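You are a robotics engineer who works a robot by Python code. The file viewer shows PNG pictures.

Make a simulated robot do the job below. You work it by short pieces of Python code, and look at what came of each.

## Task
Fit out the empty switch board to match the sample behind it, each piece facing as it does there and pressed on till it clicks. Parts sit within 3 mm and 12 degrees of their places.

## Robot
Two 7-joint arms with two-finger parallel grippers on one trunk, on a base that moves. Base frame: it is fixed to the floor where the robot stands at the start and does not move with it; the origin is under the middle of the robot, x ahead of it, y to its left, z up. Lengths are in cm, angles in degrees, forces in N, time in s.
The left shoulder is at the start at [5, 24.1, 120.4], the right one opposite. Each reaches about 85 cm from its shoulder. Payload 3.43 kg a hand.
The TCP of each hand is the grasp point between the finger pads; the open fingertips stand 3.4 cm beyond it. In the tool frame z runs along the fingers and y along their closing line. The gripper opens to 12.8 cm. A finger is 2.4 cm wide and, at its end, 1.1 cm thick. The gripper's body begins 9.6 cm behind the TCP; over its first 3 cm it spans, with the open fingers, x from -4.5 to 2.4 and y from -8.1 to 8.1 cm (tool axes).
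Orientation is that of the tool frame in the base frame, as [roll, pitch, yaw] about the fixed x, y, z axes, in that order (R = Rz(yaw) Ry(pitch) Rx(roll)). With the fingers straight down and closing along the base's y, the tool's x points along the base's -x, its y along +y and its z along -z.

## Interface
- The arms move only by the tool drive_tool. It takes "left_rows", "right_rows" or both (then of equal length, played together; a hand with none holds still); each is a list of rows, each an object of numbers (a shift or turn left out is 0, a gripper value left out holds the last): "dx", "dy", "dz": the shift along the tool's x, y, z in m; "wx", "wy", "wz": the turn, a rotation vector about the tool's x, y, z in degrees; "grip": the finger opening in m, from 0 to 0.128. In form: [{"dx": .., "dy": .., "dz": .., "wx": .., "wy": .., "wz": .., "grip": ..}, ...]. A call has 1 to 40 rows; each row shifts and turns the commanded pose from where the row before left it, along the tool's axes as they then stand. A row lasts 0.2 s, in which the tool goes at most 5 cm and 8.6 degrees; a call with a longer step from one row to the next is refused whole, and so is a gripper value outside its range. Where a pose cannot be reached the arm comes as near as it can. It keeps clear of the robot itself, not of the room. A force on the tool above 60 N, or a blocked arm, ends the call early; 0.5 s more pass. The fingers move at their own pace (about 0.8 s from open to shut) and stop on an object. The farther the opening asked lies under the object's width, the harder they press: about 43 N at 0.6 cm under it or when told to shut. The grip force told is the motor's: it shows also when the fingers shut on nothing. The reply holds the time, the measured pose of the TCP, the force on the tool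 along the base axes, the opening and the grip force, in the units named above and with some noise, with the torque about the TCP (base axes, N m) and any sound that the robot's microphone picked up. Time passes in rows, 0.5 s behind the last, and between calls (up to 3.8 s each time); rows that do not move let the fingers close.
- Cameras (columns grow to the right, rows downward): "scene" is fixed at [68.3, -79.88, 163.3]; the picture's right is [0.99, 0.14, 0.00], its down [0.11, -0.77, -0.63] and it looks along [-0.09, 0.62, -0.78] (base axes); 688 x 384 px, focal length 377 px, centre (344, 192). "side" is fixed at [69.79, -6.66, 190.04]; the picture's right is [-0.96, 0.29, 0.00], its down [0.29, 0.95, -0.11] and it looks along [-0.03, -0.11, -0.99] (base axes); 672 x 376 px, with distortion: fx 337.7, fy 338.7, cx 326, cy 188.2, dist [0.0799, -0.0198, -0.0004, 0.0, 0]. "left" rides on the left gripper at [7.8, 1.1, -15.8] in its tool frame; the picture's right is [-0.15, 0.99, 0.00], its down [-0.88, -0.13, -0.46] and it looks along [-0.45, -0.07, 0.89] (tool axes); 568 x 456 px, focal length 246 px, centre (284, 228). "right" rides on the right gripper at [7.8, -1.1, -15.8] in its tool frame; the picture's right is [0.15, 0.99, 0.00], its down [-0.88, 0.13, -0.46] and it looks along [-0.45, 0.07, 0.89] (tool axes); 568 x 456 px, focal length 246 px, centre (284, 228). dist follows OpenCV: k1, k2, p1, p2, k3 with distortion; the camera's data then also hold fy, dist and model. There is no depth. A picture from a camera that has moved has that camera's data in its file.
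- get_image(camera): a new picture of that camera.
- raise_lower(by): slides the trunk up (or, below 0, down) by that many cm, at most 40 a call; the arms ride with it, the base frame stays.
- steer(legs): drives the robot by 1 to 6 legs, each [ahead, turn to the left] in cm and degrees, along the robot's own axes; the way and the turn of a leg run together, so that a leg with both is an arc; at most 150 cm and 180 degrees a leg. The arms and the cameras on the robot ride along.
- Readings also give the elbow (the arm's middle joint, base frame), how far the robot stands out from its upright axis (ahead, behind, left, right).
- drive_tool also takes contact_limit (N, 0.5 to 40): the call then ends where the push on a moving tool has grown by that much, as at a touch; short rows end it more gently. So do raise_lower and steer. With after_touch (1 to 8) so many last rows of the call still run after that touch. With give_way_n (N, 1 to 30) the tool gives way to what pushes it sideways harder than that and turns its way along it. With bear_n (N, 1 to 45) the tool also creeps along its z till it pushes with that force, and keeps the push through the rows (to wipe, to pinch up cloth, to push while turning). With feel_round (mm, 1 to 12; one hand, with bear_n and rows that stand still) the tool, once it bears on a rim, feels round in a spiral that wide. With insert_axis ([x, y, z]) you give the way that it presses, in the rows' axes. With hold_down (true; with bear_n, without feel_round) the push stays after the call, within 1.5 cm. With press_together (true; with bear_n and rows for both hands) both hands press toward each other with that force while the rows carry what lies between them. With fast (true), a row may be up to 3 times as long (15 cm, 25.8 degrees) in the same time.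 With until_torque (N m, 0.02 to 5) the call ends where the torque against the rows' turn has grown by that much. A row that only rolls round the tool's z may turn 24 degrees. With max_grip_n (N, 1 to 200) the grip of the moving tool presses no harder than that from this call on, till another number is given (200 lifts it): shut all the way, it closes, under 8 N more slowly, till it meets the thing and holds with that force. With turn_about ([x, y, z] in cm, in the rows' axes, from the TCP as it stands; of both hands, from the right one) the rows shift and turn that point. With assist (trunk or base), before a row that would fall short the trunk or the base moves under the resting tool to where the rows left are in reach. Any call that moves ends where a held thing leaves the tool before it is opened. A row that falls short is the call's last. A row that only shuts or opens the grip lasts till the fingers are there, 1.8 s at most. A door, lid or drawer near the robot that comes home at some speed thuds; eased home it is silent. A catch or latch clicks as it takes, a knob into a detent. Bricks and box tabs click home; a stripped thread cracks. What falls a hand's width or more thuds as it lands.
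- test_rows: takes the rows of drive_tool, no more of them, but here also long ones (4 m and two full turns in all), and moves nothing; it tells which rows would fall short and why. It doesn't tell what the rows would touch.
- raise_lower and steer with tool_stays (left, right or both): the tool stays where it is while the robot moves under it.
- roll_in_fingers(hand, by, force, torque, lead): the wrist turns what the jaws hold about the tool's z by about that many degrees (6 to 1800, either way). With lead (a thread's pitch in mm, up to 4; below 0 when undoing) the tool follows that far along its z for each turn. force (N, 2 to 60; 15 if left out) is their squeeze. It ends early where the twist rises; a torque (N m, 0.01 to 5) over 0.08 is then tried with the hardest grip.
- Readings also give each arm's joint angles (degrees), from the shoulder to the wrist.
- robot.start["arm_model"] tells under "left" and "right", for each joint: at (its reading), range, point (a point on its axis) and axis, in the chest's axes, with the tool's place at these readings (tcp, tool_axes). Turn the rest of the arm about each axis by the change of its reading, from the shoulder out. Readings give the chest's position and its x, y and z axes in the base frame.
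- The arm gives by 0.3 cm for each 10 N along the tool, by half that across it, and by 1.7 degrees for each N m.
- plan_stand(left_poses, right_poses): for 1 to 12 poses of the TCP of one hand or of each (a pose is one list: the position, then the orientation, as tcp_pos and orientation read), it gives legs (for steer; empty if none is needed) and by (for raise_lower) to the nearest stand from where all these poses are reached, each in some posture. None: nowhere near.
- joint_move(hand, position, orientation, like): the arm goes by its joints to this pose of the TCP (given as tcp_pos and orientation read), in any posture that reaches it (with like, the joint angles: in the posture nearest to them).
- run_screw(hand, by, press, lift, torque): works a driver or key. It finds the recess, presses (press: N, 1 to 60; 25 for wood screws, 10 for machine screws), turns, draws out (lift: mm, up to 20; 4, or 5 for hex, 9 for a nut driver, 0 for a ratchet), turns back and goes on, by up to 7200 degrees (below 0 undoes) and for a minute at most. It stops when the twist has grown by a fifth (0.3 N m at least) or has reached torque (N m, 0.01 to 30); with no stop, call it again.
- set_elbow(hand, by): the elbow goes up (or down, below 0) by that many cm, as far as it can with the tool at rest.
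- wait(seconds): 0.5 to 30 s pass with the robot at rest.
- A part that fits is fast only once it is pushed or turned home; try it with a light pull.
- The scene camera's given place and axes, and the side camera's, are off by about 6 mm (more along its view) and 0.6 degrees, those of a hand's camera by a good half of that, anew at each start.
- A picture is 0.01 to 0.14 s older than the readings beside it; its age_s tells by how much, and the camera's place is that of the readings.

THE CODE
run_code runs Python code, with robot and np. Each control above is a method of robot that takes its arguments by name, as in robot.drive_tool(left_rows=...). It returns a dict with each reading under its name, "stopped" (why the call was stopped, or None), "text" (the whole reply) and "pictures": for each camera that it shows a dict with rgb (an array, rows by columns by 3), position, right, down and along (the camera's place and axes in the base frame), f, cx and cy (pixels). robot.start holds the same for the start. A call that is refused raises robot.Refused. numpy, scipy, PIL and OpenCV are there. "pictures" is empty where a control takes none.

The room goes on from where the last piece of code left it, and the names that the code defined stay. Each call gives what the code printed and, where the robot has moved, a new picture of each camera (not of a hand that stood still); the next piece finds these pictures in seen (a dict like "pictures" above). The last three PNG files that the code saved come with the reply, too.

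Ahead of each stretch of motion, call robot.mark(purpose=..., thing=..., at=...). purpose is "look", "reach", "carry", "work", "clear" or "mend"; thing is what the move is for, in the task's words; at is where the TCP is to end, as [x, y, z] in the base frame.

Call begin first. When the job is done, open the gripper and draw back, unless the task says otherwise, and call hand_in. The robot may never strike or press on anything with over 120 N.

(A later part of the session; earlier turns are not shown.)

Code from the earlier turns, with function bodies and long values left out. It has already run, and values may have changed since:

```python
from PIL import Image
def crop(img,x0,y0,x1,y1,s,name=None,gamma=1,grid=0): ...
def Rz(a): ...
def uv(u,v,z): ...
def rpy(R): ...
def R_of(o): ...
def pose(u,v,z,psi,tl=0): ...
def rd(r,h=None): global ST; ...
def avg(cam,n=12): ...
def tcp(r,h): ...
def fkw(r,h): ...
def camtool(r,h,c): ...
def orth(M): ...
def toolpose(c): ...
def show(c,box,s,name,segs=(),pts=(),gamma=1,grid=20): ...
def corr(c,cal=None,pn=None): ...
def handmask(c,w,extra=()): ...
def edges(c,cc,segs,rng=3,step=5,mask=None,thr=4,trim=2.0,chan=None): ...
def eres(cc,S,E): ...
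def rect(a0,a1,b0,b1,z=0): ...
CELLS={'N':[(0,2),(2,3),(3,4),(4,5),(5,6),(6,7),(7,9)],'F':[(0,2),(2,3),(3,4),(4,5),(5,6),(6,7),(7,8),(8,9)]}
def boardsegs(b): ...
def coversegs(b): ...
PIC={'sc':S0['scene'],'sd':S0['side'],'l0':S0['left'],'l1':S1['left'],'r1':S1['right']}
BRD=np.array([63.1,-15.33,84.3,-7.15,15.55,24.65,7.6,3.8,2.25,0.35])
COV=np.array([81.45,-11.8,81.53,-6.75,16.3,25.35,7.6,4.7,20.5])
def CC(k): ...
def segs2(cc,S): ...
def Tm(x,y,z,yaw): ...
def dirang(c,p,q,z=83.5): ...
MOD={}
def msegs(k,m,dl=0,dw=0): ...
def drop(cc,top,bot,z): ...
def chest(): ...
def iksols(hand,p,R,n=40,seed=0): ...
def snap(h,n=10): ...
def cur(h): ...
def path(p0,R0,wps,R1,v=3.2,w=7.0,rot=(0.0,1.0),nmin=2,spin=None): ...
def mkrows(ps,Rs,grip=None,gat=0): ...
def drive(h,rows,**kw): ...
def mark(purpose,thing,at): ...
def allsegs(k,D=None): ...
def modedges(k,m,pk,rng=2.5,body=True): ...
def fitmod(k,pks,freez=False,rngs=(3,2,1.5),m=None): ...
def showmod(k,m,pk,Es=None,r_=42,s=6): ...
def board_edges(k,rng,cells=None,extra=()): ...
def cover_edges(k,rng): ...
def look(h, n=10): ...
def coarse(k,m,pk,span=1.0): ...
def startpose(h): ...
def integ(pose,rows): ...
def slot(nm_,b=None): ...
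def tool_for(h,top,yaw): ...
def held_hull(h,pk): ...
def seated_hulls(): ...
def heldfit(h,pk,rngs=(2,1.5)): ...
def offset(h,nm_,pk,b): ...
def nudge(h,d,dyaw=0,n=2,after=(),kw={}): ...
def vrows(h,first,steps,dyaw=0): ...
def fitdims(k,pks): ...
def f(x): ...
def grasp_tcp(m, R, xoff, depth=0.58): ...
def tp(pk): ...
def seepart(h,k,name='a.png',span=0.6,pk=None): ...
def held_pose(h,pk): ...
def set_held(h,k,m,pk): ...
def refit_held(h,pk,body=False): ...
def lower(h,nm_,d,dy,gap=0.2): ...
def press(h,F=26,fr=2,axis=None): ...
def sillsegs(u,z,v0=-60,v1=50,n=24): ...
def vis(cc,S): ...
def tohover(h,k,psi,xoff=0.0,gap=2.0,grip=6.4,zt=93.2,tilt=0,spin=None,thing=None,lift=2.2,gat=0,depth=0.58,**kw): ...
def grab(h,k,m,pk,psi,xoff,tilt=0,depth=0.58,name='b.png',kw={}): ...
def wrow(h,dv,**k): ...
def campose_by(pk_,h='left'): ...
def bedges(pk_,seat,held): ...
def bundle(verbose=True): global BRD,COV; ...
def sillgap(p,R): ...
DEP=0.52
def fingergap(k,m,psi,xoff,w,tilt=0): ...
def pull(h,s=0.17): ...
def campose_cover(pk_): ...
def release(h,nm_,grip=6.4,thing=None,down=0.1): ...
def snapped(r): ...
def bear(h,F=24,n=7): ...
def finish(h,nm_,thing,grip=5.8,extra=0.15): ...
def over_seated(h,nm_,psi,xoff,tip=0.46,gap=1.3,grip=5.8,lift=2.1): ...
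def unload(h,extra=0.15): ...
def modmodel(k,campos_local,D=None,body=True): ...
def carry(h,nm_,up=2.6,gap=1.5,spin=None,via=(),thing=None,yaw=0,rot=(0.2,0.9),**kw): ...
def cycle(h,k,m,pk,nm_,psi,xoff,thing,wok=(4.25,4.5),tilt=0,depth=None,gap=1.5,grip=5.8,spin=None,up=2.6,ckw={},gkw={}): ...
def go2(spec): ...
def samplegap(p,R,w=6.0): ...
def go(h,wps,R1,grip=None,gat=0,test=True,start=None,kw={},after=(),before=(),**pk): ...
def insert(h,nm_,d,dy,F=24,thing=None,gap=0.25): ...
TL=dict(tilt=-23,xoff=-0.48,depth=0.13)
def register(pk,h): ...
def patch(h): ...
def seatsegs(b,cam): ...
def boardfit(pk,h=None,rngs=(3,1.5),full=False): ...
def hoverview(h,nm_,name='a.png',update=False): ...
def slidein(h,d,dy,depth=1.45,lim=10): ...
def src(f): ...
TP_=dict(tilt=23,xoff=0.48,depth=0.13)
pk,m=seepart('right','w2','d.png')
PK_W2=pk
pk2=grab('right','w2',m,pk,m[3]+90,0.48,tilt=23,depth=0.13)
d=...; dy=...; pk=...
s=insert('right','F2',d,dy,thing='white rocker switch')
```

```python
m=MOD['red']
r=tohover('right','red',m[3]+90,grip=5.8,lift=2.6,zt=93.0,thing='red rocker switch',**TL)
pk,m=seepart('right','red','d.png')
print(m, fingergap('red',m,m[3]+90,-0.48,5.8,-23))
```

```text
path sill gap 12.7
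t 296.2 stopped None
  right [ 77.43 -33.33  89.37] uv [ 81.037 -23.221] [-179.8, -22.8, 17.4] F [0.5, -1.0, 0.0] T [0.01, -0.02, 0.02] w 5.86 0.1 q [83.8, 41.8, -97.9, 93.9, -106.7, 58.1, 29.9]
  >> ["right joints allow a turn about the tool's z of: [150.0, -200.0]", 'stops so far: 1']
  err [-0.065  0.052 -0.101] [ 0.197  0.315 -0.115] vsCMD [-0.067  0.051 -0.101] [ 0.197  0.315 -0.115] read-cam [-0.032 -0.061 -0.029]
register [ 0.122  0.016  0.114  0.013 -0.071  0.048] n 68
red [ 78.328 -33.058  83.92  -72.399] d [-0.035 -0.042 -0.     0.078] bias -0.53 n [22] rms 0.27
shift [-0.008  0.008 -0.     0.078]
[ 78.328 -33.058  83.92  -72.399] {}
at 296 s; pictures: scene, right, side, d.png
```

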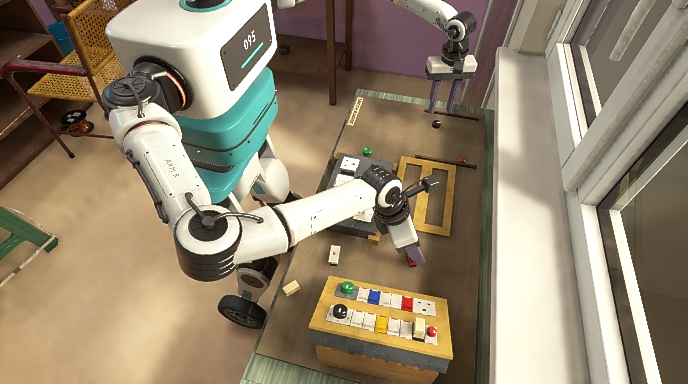

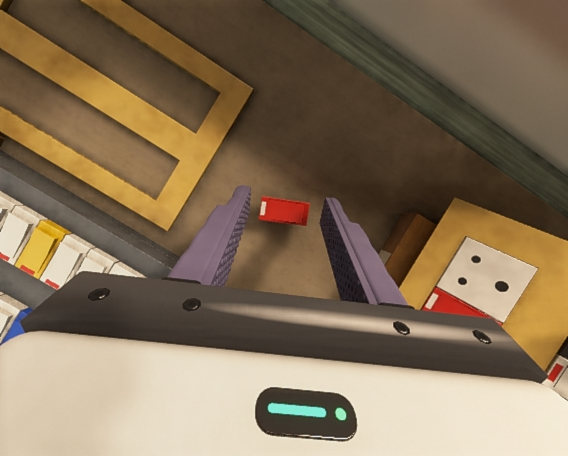

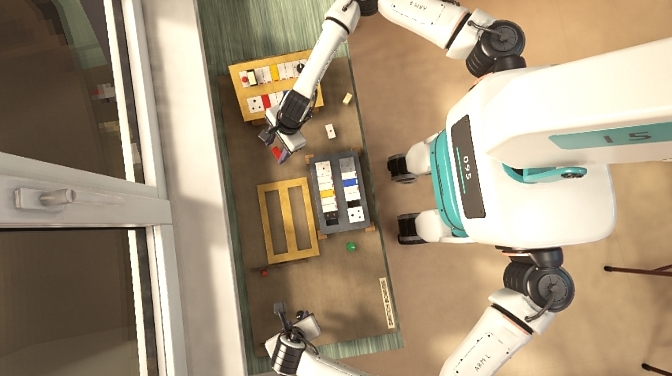

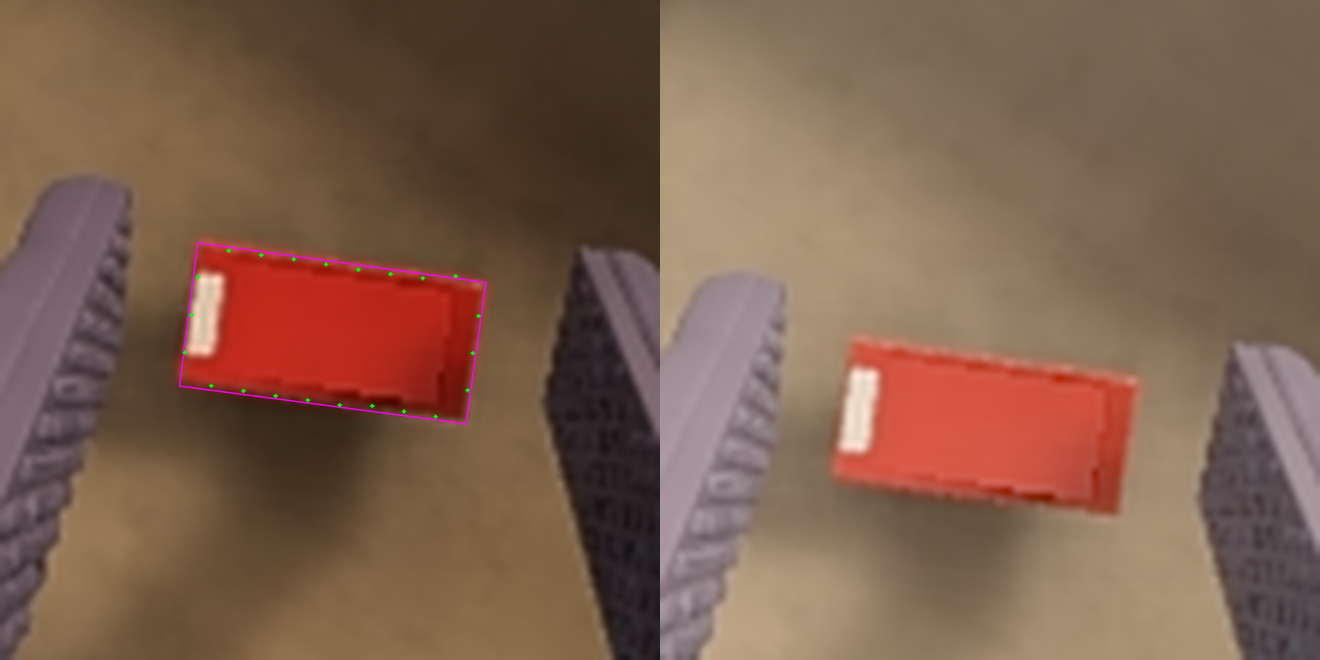

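```python
pk2=grab('right','red',m,pk,m[3]+90,-0.48,tilt=-23,depth=0.13)
patch('right')
if pk2 and 4.1<ST['right_grip_width']<4.5:
    carry('right','N6',thing='red rocker switch',gap=1.7,up=2.4)
    pk,b,d,dy=hoverview('right','N6','c.png')
```

```text
t 298.2 stopped None
  right [ 77.49 -33.27  86.78] uv [ 81.089 -23.154] [-179.8, -22.8, 17.4] F [0.4, 0.7, -0.4] T [0.03, -0.02, -0.04] w 4.37 42.9 q [81.9, 40.9, -100.0, 92.3, -108.5, 54.8, 30.6]
  >> ["right joints allow a turn about the tool's z of: [150.0, -200.0]", 'stops so far: 1']
  err [-0.193  0.103 -0.191] [ 0.097  0.301 -0.219] vsCMD [-0.144  0.173 -0.18 ] [ 0.176  0.427 -0.265] read-cam [ 0.164 -0.059  0.052]
register [ 0.192 -0.059  0.137  0.036 -0.064  0.051] n 64
held red [-0.371  0.     3.04 ] [157.186   0.     90.   ]
held d(x,z,bias) [-0.001  0.001 -0.563] n 14 rms 0.28
held d(x,z,bias) [-0.     0.001 -0.562] n 14 rms 0.28
[-0.373  0.     3.041] tip depth 0.18760147181561138
finger corner y,z [-0.623 -0.652] leaves the top at y 0.93 -0.9
t 301.9 stopped None
  right [ 59.61 -11.36  92.24] uv [60.57  -3.694] [-179.8, -22.9, 82.6] F [0.0, 1.0, 0.1] T [-0.02, 0.01, 0.01] w 4.37 43.0 q [86.2, 28.6, -97.9, 116.6, -95.4, 60.1, -4.5]
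  >> ["right joints allow a turn about the tool's z of: [180.0, -160.0]", 'stops so far: 1']
  err [ 0.062 -0.165  0.134] [ 0.111  0.266 -0.224] vsCMD [-0.026  0.036  0.032] [ 0.182  0.436 -0.33 ] read-cam [-0.07   0.133  0.004]
board d [ 0.039 -0.147  0.056 -0.105] bias [ 0.22 -0.06] n 41 20 rms 0.6
held d(x,z,bias) [ 0.031  0.001 -0.519] n 14 rms 0.16
to pocket: du,dv,dz [ 0.005  0.014 -1.779] dyaw 0.12 tilt [ 0.277 -0.077]
at 302 s; pictures: scene, right, side, b.png, c.png
```

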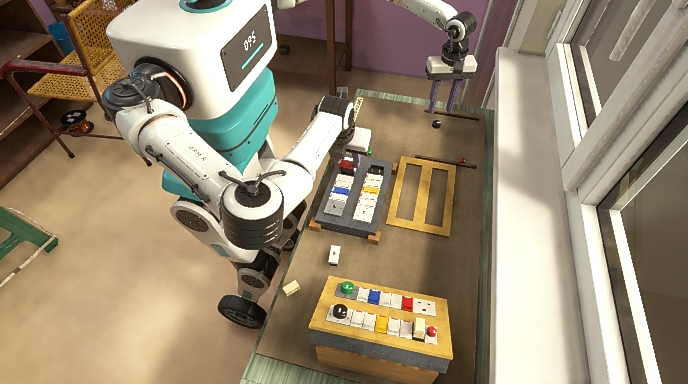

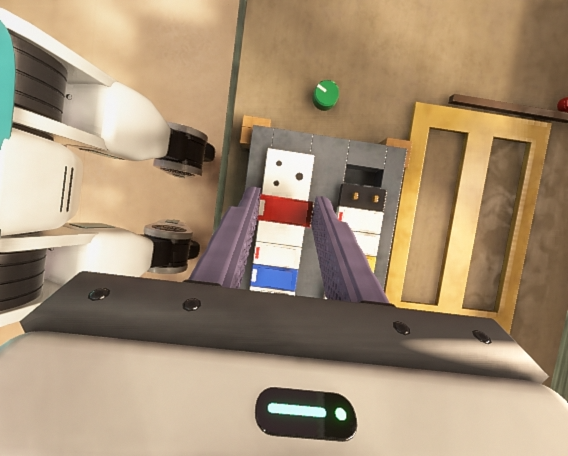

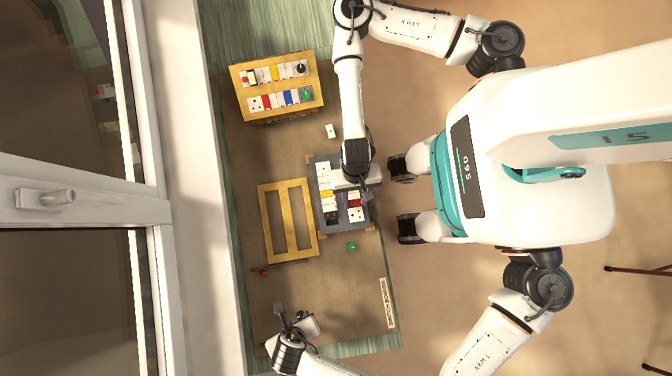

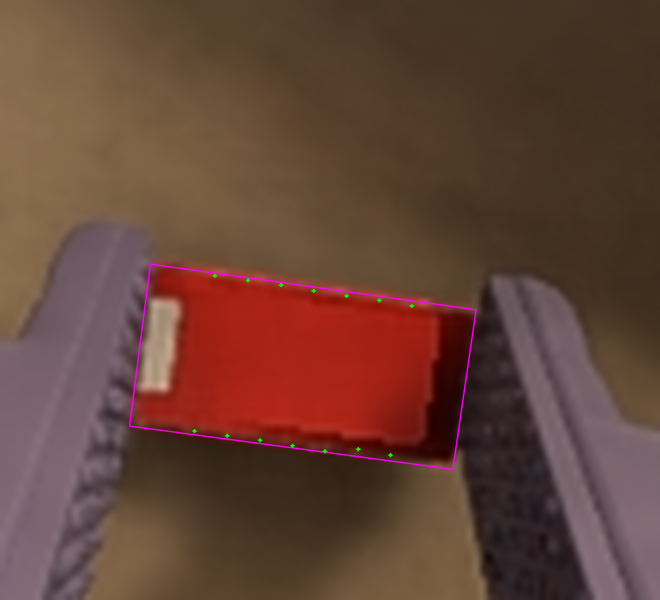

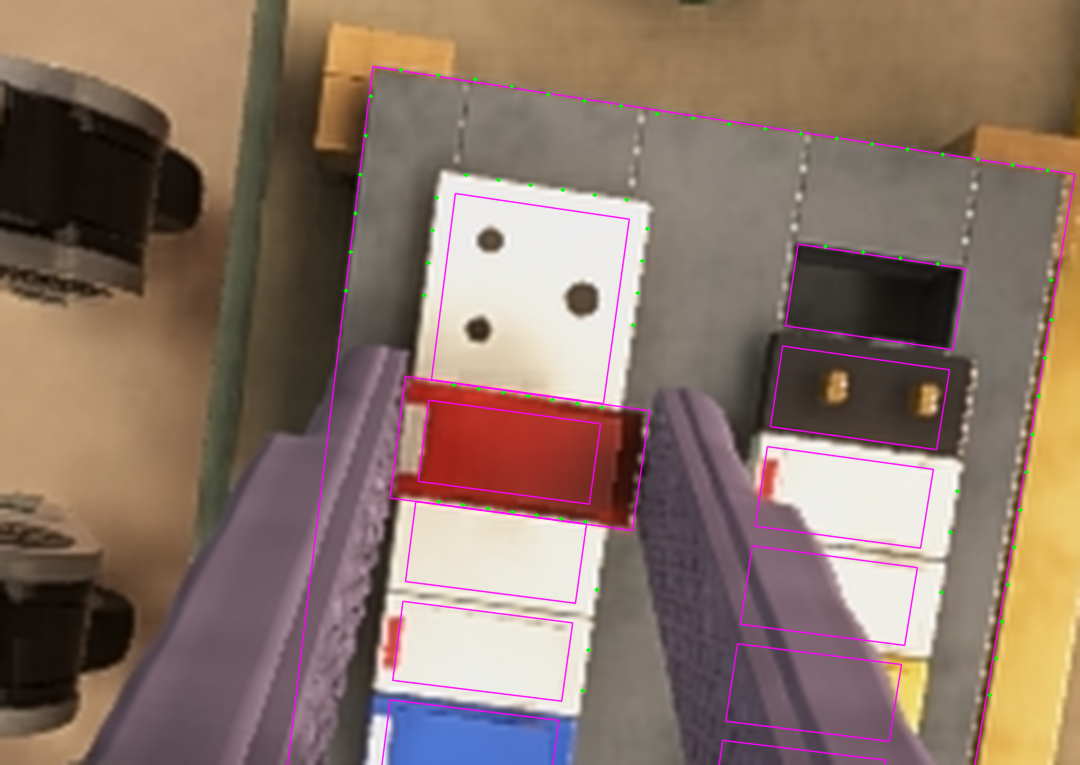

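```python
PK_RED=pk
s=insert('right','N6',d,dy,thing='red rocker switch')
if s: finish('right','N6','red rocker switch',grip=5.8)
```

```text
t 303.0 stopped None
  right [ 59.61 -11.42  90.64] uv [60.578 -3.753] [-179.7, -22.9, 83.0] F [-0.6, 0.4, -1.3] T [-0.02, 0.01, 0.0] w 4.37 43.2 q [84.4, 28.3, -99.1, 115.6, -97.3, 58.8, -5.4]
  >> ["right joints allow a turn about the tool's z of: [180.0, -160.0]", 'stops so far: 1']
board d [-0.077 -0.184 -0.007  0.076] bias [0.19 0.05] n 45 21 rms 0.59
held d(x,z,bias) [ 0.033  0.001 -0.456] n 14 rms 0.15
to pocket: du,dv,dz [-0.024 -0.015 -0.291] dyaw -0.19 tilt [ 0.279 -0.047]
t 305.1 stopped stopped in row 8 (right hand): the force on the tool changed by as much as was asked; the commanded pose now lies on the row's line, as far along as the tool got
  right [ 59.78 -11.4   90.21] uv [60.744 -3.712] [-179.8, -22.9, 82.5] F [-0.1, -0.6, 1.2] T [0.01, -0.03, -0.05] w 4.37 43.7 q [83.8, 28.4, -99.3, 115.5, -98.2, 58.5, -4.8]
  >> ["right joints allow a turn about the tool's z of: [180.0, -160.0]", 'stops so far: 1', "stopped in row 8 (right hand): the force on the tool changed by as much as was asked; the commanded pose now lies on the row's line, as far along as the tool got"]
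board d [-0.034 -0.006 -0.109  0.035] bias [0.13 0.09] n 47 21 rms 0.55
held d(x,z,bias) [ 0.071  0.    -0.022] n 14 rms 0.09
to pocket: du,dv,dz [-0.027  0.032  0.196] dyaw 0.28 tilt [ 0.25 -0.16]
t 306.5 stopped None
  right [ 59.5  -11.43  89.21] uv [60.47  -3.777] [-180.0, -23.1, 83.1] F [0.3, -2.0, 3.9] T [-0.02, -0.01, -0.02] w 4.37 43.4 q [82.6, 28.1, -100.0, 114.8, -99.4, 57.7, -5.6]
  >> ["right joints allow a turn about the tool's z of: [180.0, -160.0]", 'stops so far: 1']
board d [-0.021 -0.054 -0.146  0.014] bias [0.15 0.27] n 51 27 rms 0.47
held d(x,z,bias) [ 0.034 -0.001  0.571] n 14 rms 0.18
to pocket: du,dv,dz [0.01  0.024 1.088] dyaw -0.3 tilt [ 0.134 -0.138]
t 308.1 stopped None
  right [ 59.69 -11.48  88.57] uv [60.665 -3.802] [-179.8, -23.1, 83.1] F [-2.6, -5.0, 24.7] T [-0.14, 0.21, 0.02] w 4.37 42.8 q [81.8, 28.0, -100.4, 114.2, -100.0, 57.2, -6.1]
  >> ["right joints allow a turn about the tool's z of: [180.0, -170.0]", 'heard: snap', 'stops so far: 1']
board d [ 0.061 -0.091 -0.307  0.035] bias [0.19 0.32] n 54 26 rms 0.51
held d(x,z,bias) [ 0.03  -0.001  0.906] n 14 rms 0.26
to pocket: du,dv,dz [0.003 0.021 1.688] dyaw -0.4 tilt [ 0.185 -0.287]
SNAP tip corner above board 0.2070226836365805
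t 309.0 stopped None
  right [ 59.7  -11.46  88.59] uv [60.672 -3.781] [-179.7, -22.9, 83.1] F [-1.1, 0.1, -2.6] T [-0.06, 0.0, 0.04] w 4.37 42.9 q [81.9, 27.9, -100.2, 114.4, -100.0, 57.6, -5.8]
  >> ["right joints allow a turn about the tool's z of: [180.0, -160.0]", 'stops so far: 1']
  pull force [-1.1, 0.1, -2.6]
  rose against the board by 0.02
t 310.0 stopped None
  right [ 59.69 -11.35  88.78] uv [60.648 -3.674] [-179.7, -22.9, 83.1] F [-0.3, -0.6, -0.4] T [0.0, 0.0, -0.01] w 5.75 0.0 q [81.9, 27.9, -100.1, 114.3, -99.9, 57.7, -5.8]
  >> ["right joints allow a turn about the tool's z of: [180.0, -160.0]", 'stops so far: 1']
at 310 s; pictures: scene, right, side, a.png
```

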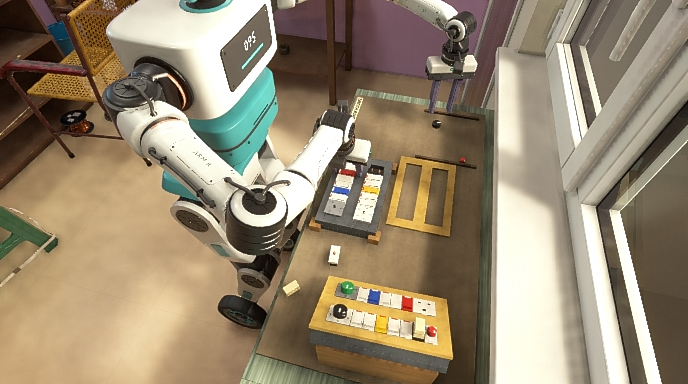

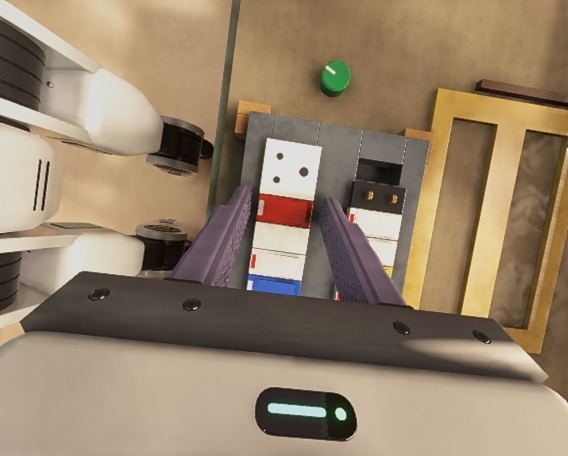

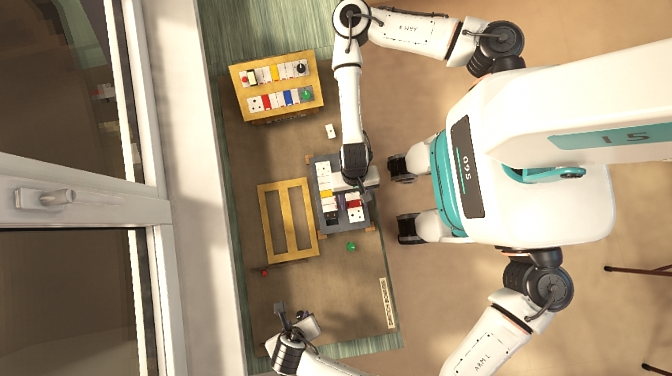

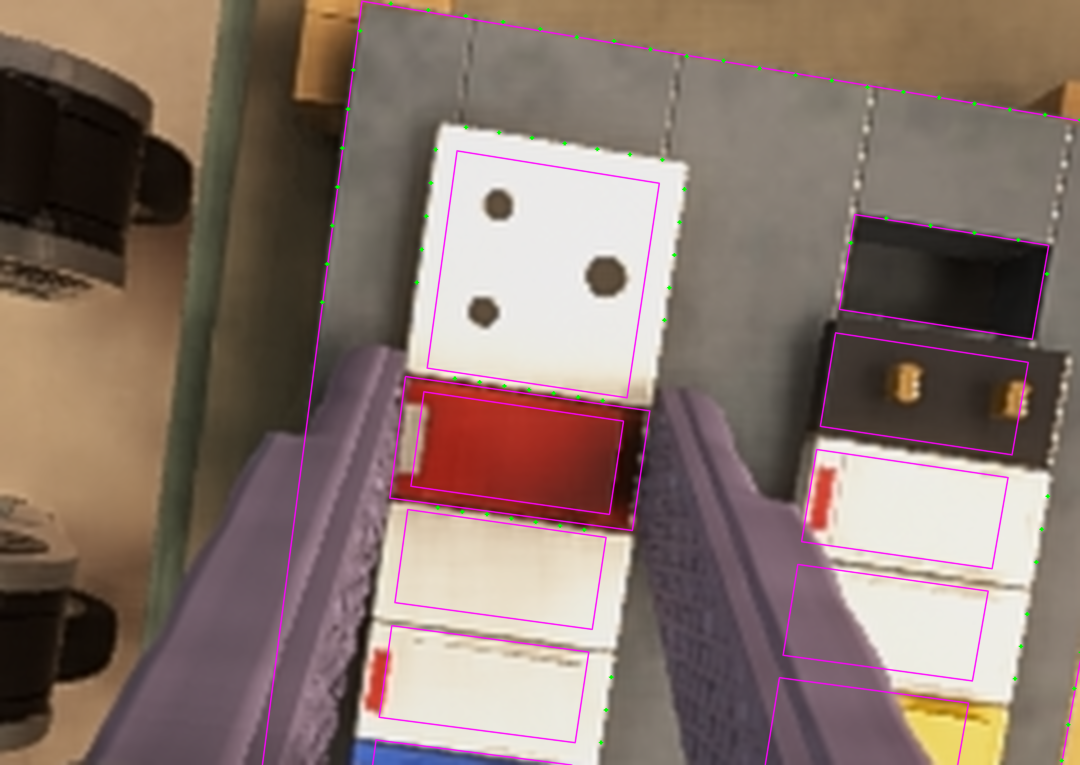

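```python
PK_N6=look('right'); print(PK_N6)
m=MOD['ind']
r=tohover('right','ind',m[3]+90,xoff=-0.33,depth=DEP,grip=5.8,lift=2.8,zt=93.0,thing='indicator module')
pk,m=seepart('right','ind','d.png')
print(m, fingergap('ind',m,m[3]+90,-0.33,5.8,0))
```

```text
r122
path sill gap 22.1
t 314.7 stopped None
  right [ 60.43 -35.34  89.3 ] uv [ 64.431 -27.375] [-179.8, 0.1, 0.0] F [0.3, 0.6, -0.7] T [0.06, 0.01, -0.03] w 5.75 0.0 q [87.7, 52.0, -101.7, 115.5, -97.1, 78.3, 54.5]
  >> ["right joints allow a turn about the tool's z of: [110.0, -220.0]", 'stops so far: 1']
  err [-0.101 -0.053  0.067] [ 0.137 -0.068  0.256] vsCMD [-0.104 -0.052  0.067] [ 0.137 -0.068  0.256] read-cam [ 0.122 -0.188 -0.147]
register [ 0.029 -0.087 -0.009  0.025  0.067  0.029] n 0
ind [ 59.851 -35.133  83.92  -90.243] d [-0.108 -0.076 -0.     6.085] bias -0.08 n [28] rms 0.1
shift [-0.228 -0.036 -0.     0.085]
[ 59.851 -35.133  83.92  -90.243] {}
at 315 s; pictures: scene, right, side, d.png
```

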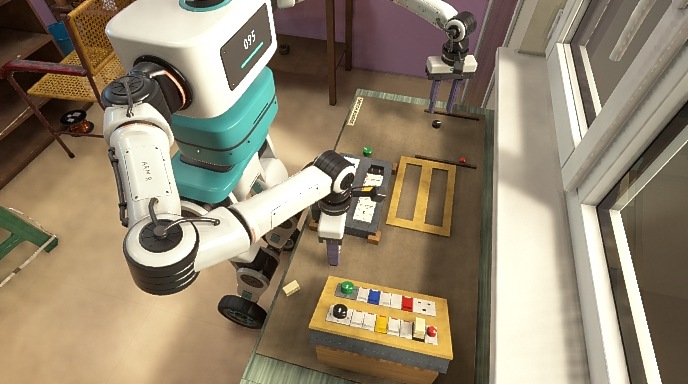

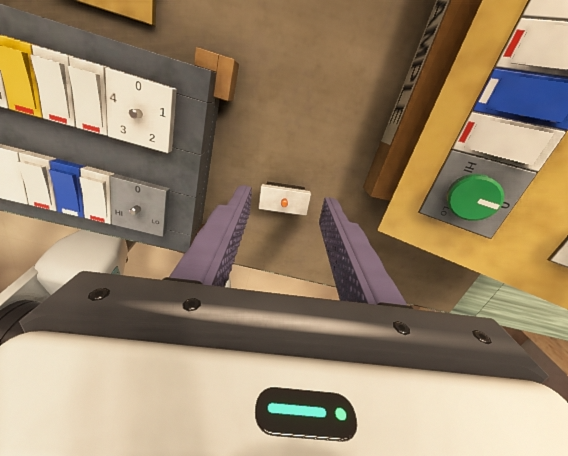

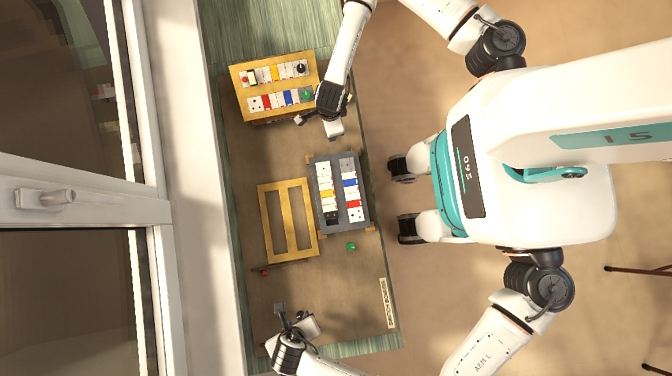

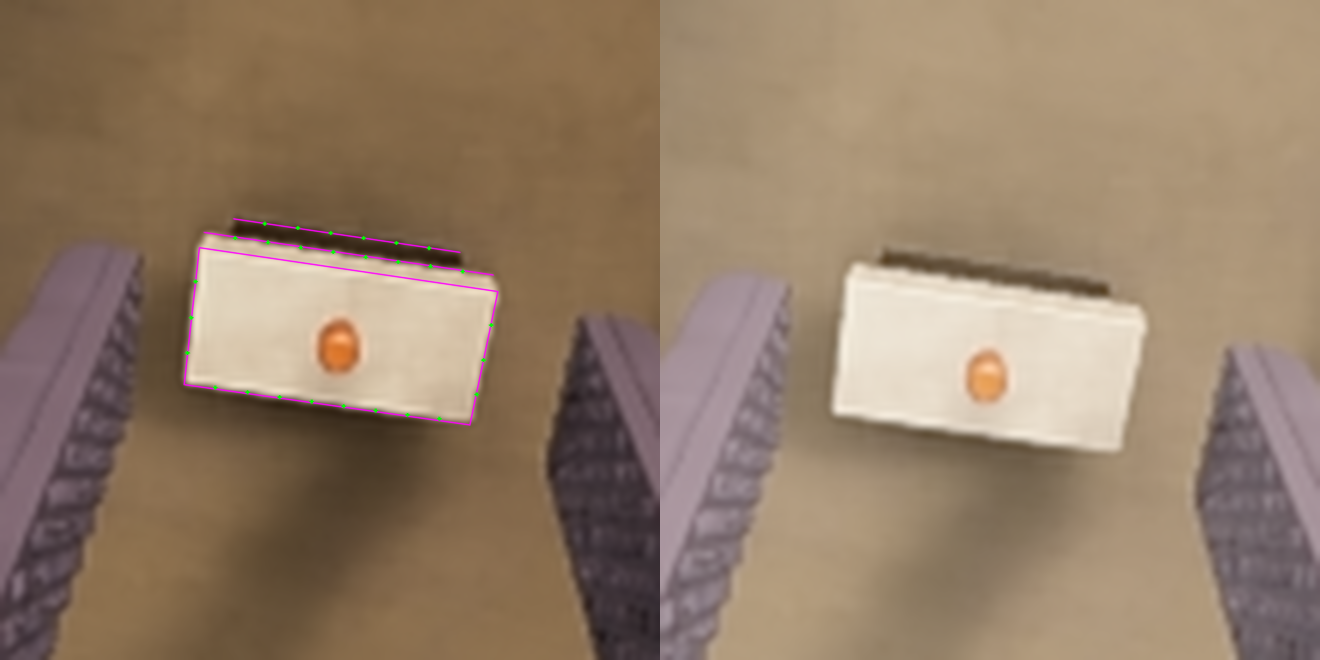

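```python
PK_IND=pk
pk2=grab('right','ind',m,pk,m[3]+90,-0.33,tilt=0,depth=DEP); PK_IND2=pk2
if pk2 and 4.1<ST['right_grip_width']<4.5:
    carry('right','F8',thing='indicator module',gap=1.9,up=2.2)
    pk,b,d,dy=hoverview('right','F8','c.png')
```

```text
sample gap 2.6
t 316.8 stopped None
  right [ 60.08 -35.12  86.83] uv [ 64.056 -27.201] [-179.8, 0.0, -0.5] F [0.7, 0.2, -0.4] T [0.01, 0.0, 0.0] w 4.37 42.9 q [84.6, 51.2, -103.0, 114.4, -100.4, 75.7, 55.5]
  >> ["right joints allow a turn about the tool's z of: [120.0, -230.0]", 'stops so far: 1']
  err [ 0.009  0.271 -0.034] [ 0.207 -0.075 -0.34 ] vsCMD [-0.066  0.134  0.024] [ 0.262 -0.103 -0.238] read-cam [-0.11  -0.256  0.064]
register [-0.064 -0.115  0.076 -0.003  0.029  0.033] n 0
held ind [-0.275  0.     2.921] [179.955   0.     90.   ]
held d(x,z,bias) [-0.059  0.    -0.144] n 21 rms 0.07
held d(x,z,bias) [-0.001  0.001 -0.145] n 21 rms 0.05
[-0.335  0.     2.922] tip depth 0.47831642207361824
sample gap 2.9
t 321.4 stopped None
  right [67.87 -6.77 92.22] uv [68.18   1.909] [179.9, 0.1, 82.7] F [-0.8, -0.4, -0.6] T [-0.04, 0.02, 0.01] w 4.37 42.6 q [88.6, -1.1, -96.4, 79.8, -90.4, 83.6, -11.6]
  >> ["right joints allow a turn about the tool's z of: [180.0, -160.0]", 'stops so far: 1']
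  err [ 0.015 -0.217 -0.002] [-0.161 -0.076 -0.105] vsCMD [-0.006 -0.103  0.079] [-0.056 -0.117 -0.2  ] read-cam [-0.047  0.11  -0.055]
board d [-0.003 -0.03   0.042 -0.024] bias [-0.02  0.15] n 21 12 rms 0.41
held d(x,z,bias) [-0.011 -0.    -0.089] n 14 rms 0.04
to pocket: du,dv,dz [-0.046  0.195 -1.859] dyaw 0.08 tilt [-0.095  0.15 ]
at 321 s; pictures: scene, right, side, b.png, c.png
```

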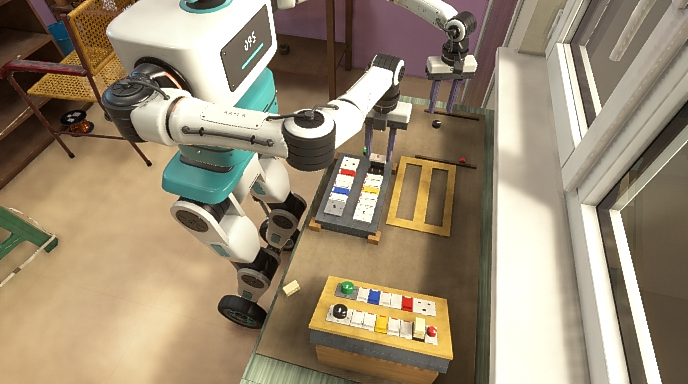

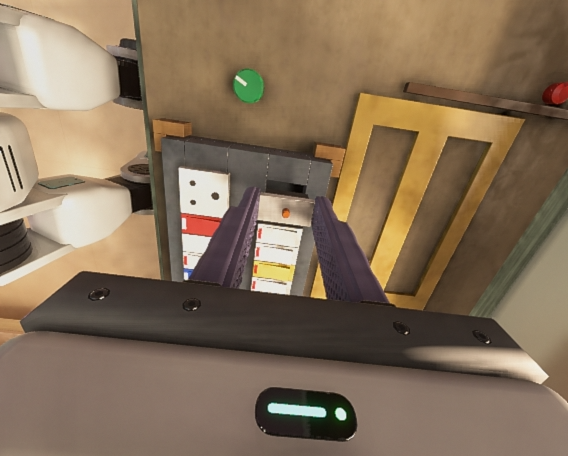

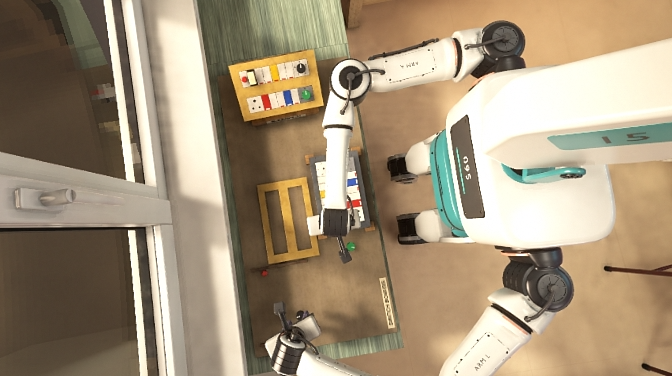

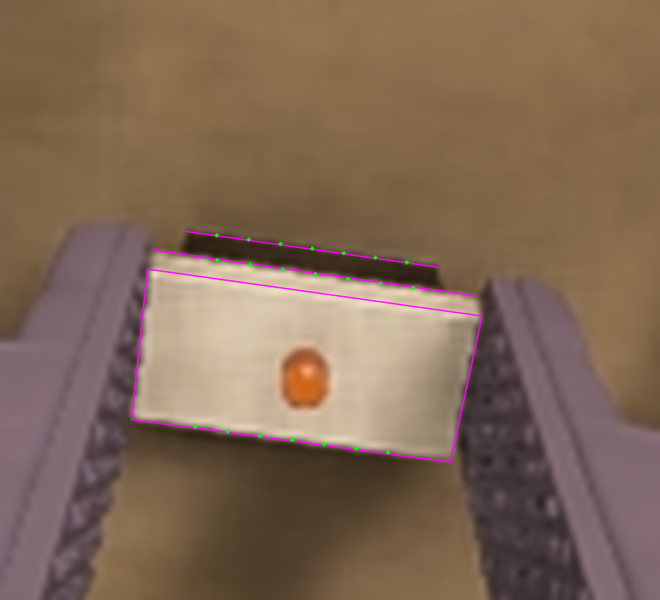

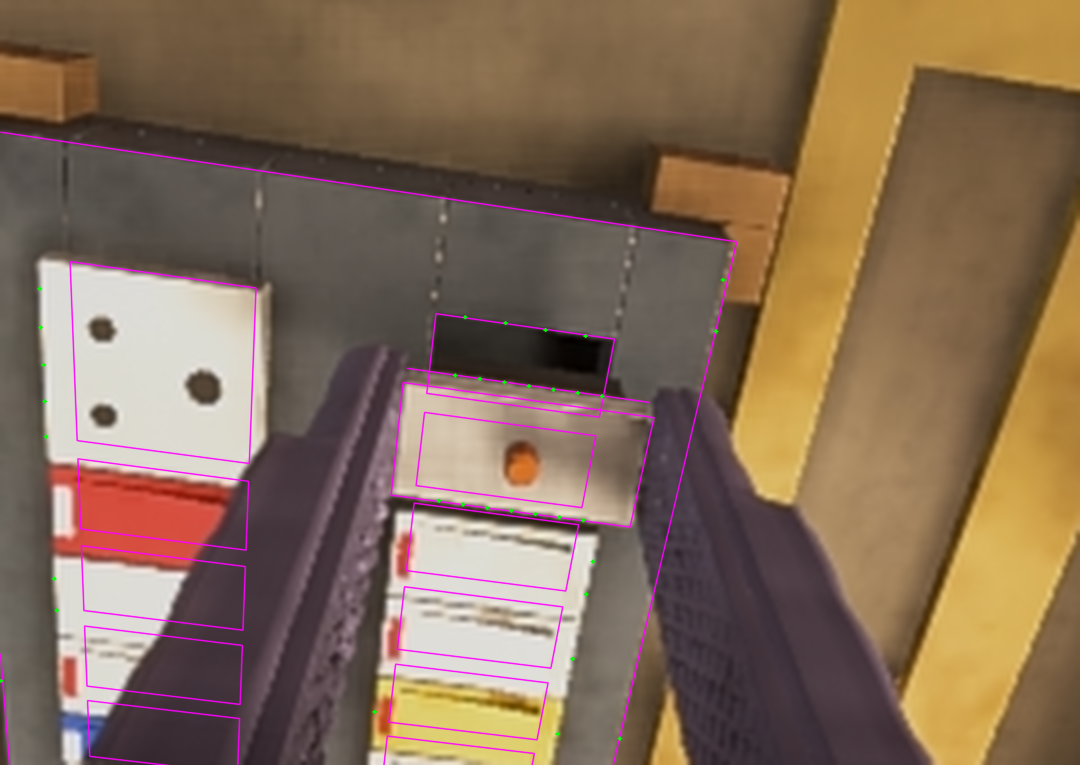

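```python
PK_F8H=pk
s=insert('right','F8',d,dy,thing='indicator module')
if s: finish('right','F8','indicator module',grip=5.8)
```

```text
t 322.4 stopped None
  right [67.84 -6.65 90.61] uv [68.135  2.024] [179.9, 0.0, 82.7] F [-0.9, -0.8, 0.5] T [-0.01, 0.01, -0.01] w 4.37 43.7 q [87.1, -1.5, -97.5, 79.2, -91.6, 82.2, -11.6]
  >> ["right joints allow a turn about the tool's z of: [180.0, -160.0]", 'stops so far: 1']
board d [ 0.027 -0.003 -0.066 -0.041] bias [0.   0.17] n 14 10 rms 0.36
held d(x,z,bias) [-0.01  -0.    -0.074] n 14 rms 0.03
to pocket: du,dv,dz [-0.008  0.012 -0.305] dyaw 0.13 tilt [-0.114 -0.072]
t 324.5 stopped None
  right [67.91 -6.59 89.09] uv [68.197  2.092] [179.8, 0.0, 83.2] F [0.1, -0.3, 6.8] T [-0.08, 0.01, 0.01] w 4.37 42.8 q [85.7, -1.8, -98.6, 78.4, -92.7, 80.8, -12.3]
  >> ["right joints allow a turn about the tool's z of: [180.0, -160.0]", 'stops so far: 1']
board d [-0.229  0.016 -0.113 -0.093] bias [0.   0.15] n 13 11 rms 0.48
held d(x,z,bias) [-0.023 -0.    -0.19 ] n 14 rms 0.06
to pocket: du,dv,dz [0.015 0.046 1.225] dyaw -0.32 tilt [-0.341  0.051]
t 326.0 stopped None
  right [67.83 -6.69 88.49] uv [68.13   1.983] [179.8, 0.1, 83.2] F [-3.2, -3.2, 23.0] T [-0.15, 0.19, 0.02] w 4.37 43.1 q [85.0, -2.1, -99.0, 77.6, -93.1, 80.5, -12.6]
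  >> ["right joints allow a turn about the tool's z of: [180.0, -160.0]", 'heard: snap', 'stops so far: 1']
board d [-0.083  0.009 -0.033 -0.002] bias [-0.    0.21] n 12 10 rms 0.41
held d(x,z,bias) [-0.021 -0.    -0.181] n 12 rms 0.06
to pocket: du,dv,dz [-0.012  0.047  1.767] dyaw -0.36 tilt [-0.163  0.137]
SNAP tip corner above board 0.30211730970528095
t 326.9 stopped None
  right [67.83 -6.7  88.49] uv [68.132  1.973] [179.8, 0.0, 83.2] F [-0.5, 0.1, 3.4] T [-0.01, -0.03, -0.01] w 4.37 42.8 q [85.2, -1.9, -99.0, 78.2, -93.1, 80.4, -12.3]
  >> ["right joints allow a turn about the tool's z of: [180.0, -160.0]", 'stops so far: 1']
  pull force [-0.5, 0.1, 3.4]
  rose against the board by 0.009
t 327.7 stopped None
  right [67.98 -6.55 88.37] uv [68.261  2.141] [179.9, 0.0, 83.2] F [-0.8, 0.2, 0.3] T [-0.01, -0.02, -0.02] w 5.79 0.0 q [85.1, -1.9, -99.1, 78.2, -93.2, 80.3, -12.3]
  >> ["right joints allow a turn about the tool's z of: [180.0, -160.0]", 'stops so far: 1']
at 328 s; pictures: scene, right, side, a.png
```

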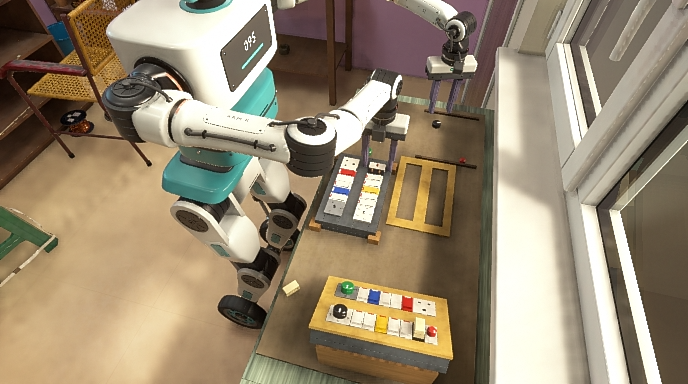

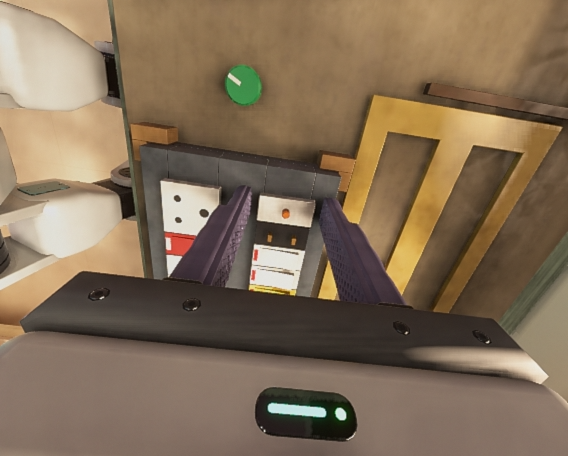

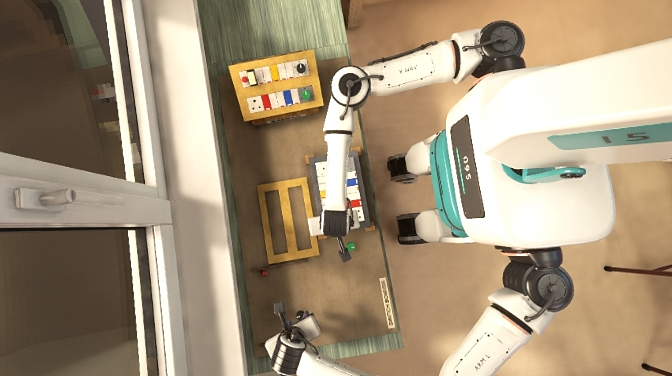

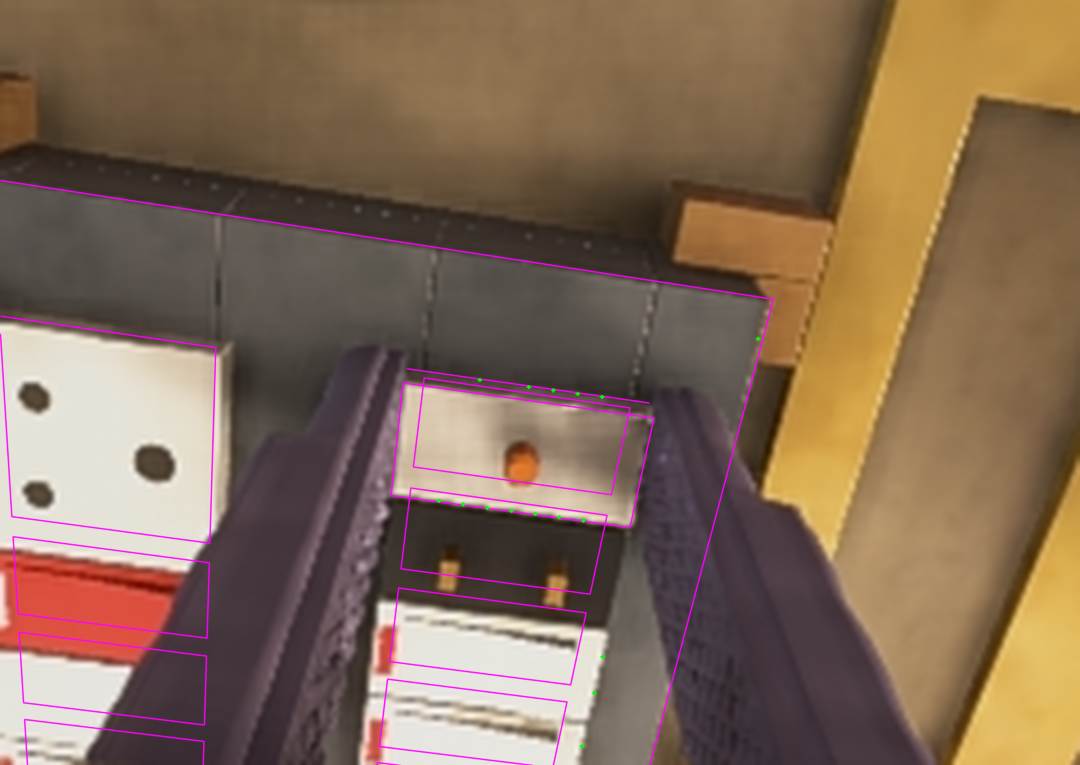

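```python
PK_F8=look('right',16)
a=crop(PIC[PK_F8]['rgb'],350,60,568,160,5,gamma=0.7,grid=20)
b_=crop(PIC[PK_F8H]['rgb'],350,60,568,160,5,gamma=0.7,grid=20)
c_=crop(PIC[PK_RED]['rgb'],350,60,568,160,5,gamma=0.7,grid=20)
Image.fromarray(np.vstack([a,b_,c_])).save('a.png')
crop(PIC[PK_W2]['rgb'],360,0,568,200,5,'b.png',grid=20)
crop(PIC[PK_IND]['rgb'],370,0,568,300,4,'c.png',grid=20)
print(COV,BRD,CELLS)
```

```text
[ 81.212 -11.888  81.899  -6.828  16.282  25.234   7.633   4.633  20.279] [ 62.941 -15.448  84.904  -7.234  15.661  24.601   7.631   3.839   2.252   0.448] {'N': [(0, 2), (2, 3), (3, 4), (4, 5), (5, 6), (6, 7), (7, 9)], 'F': [(0, 2), (2, 3), (3, 4), (4, 5), (5, 6), (6, 7), (7, 8), (8, 9)]}
at 328 s; pictures: a.png, b.png, c.png
```

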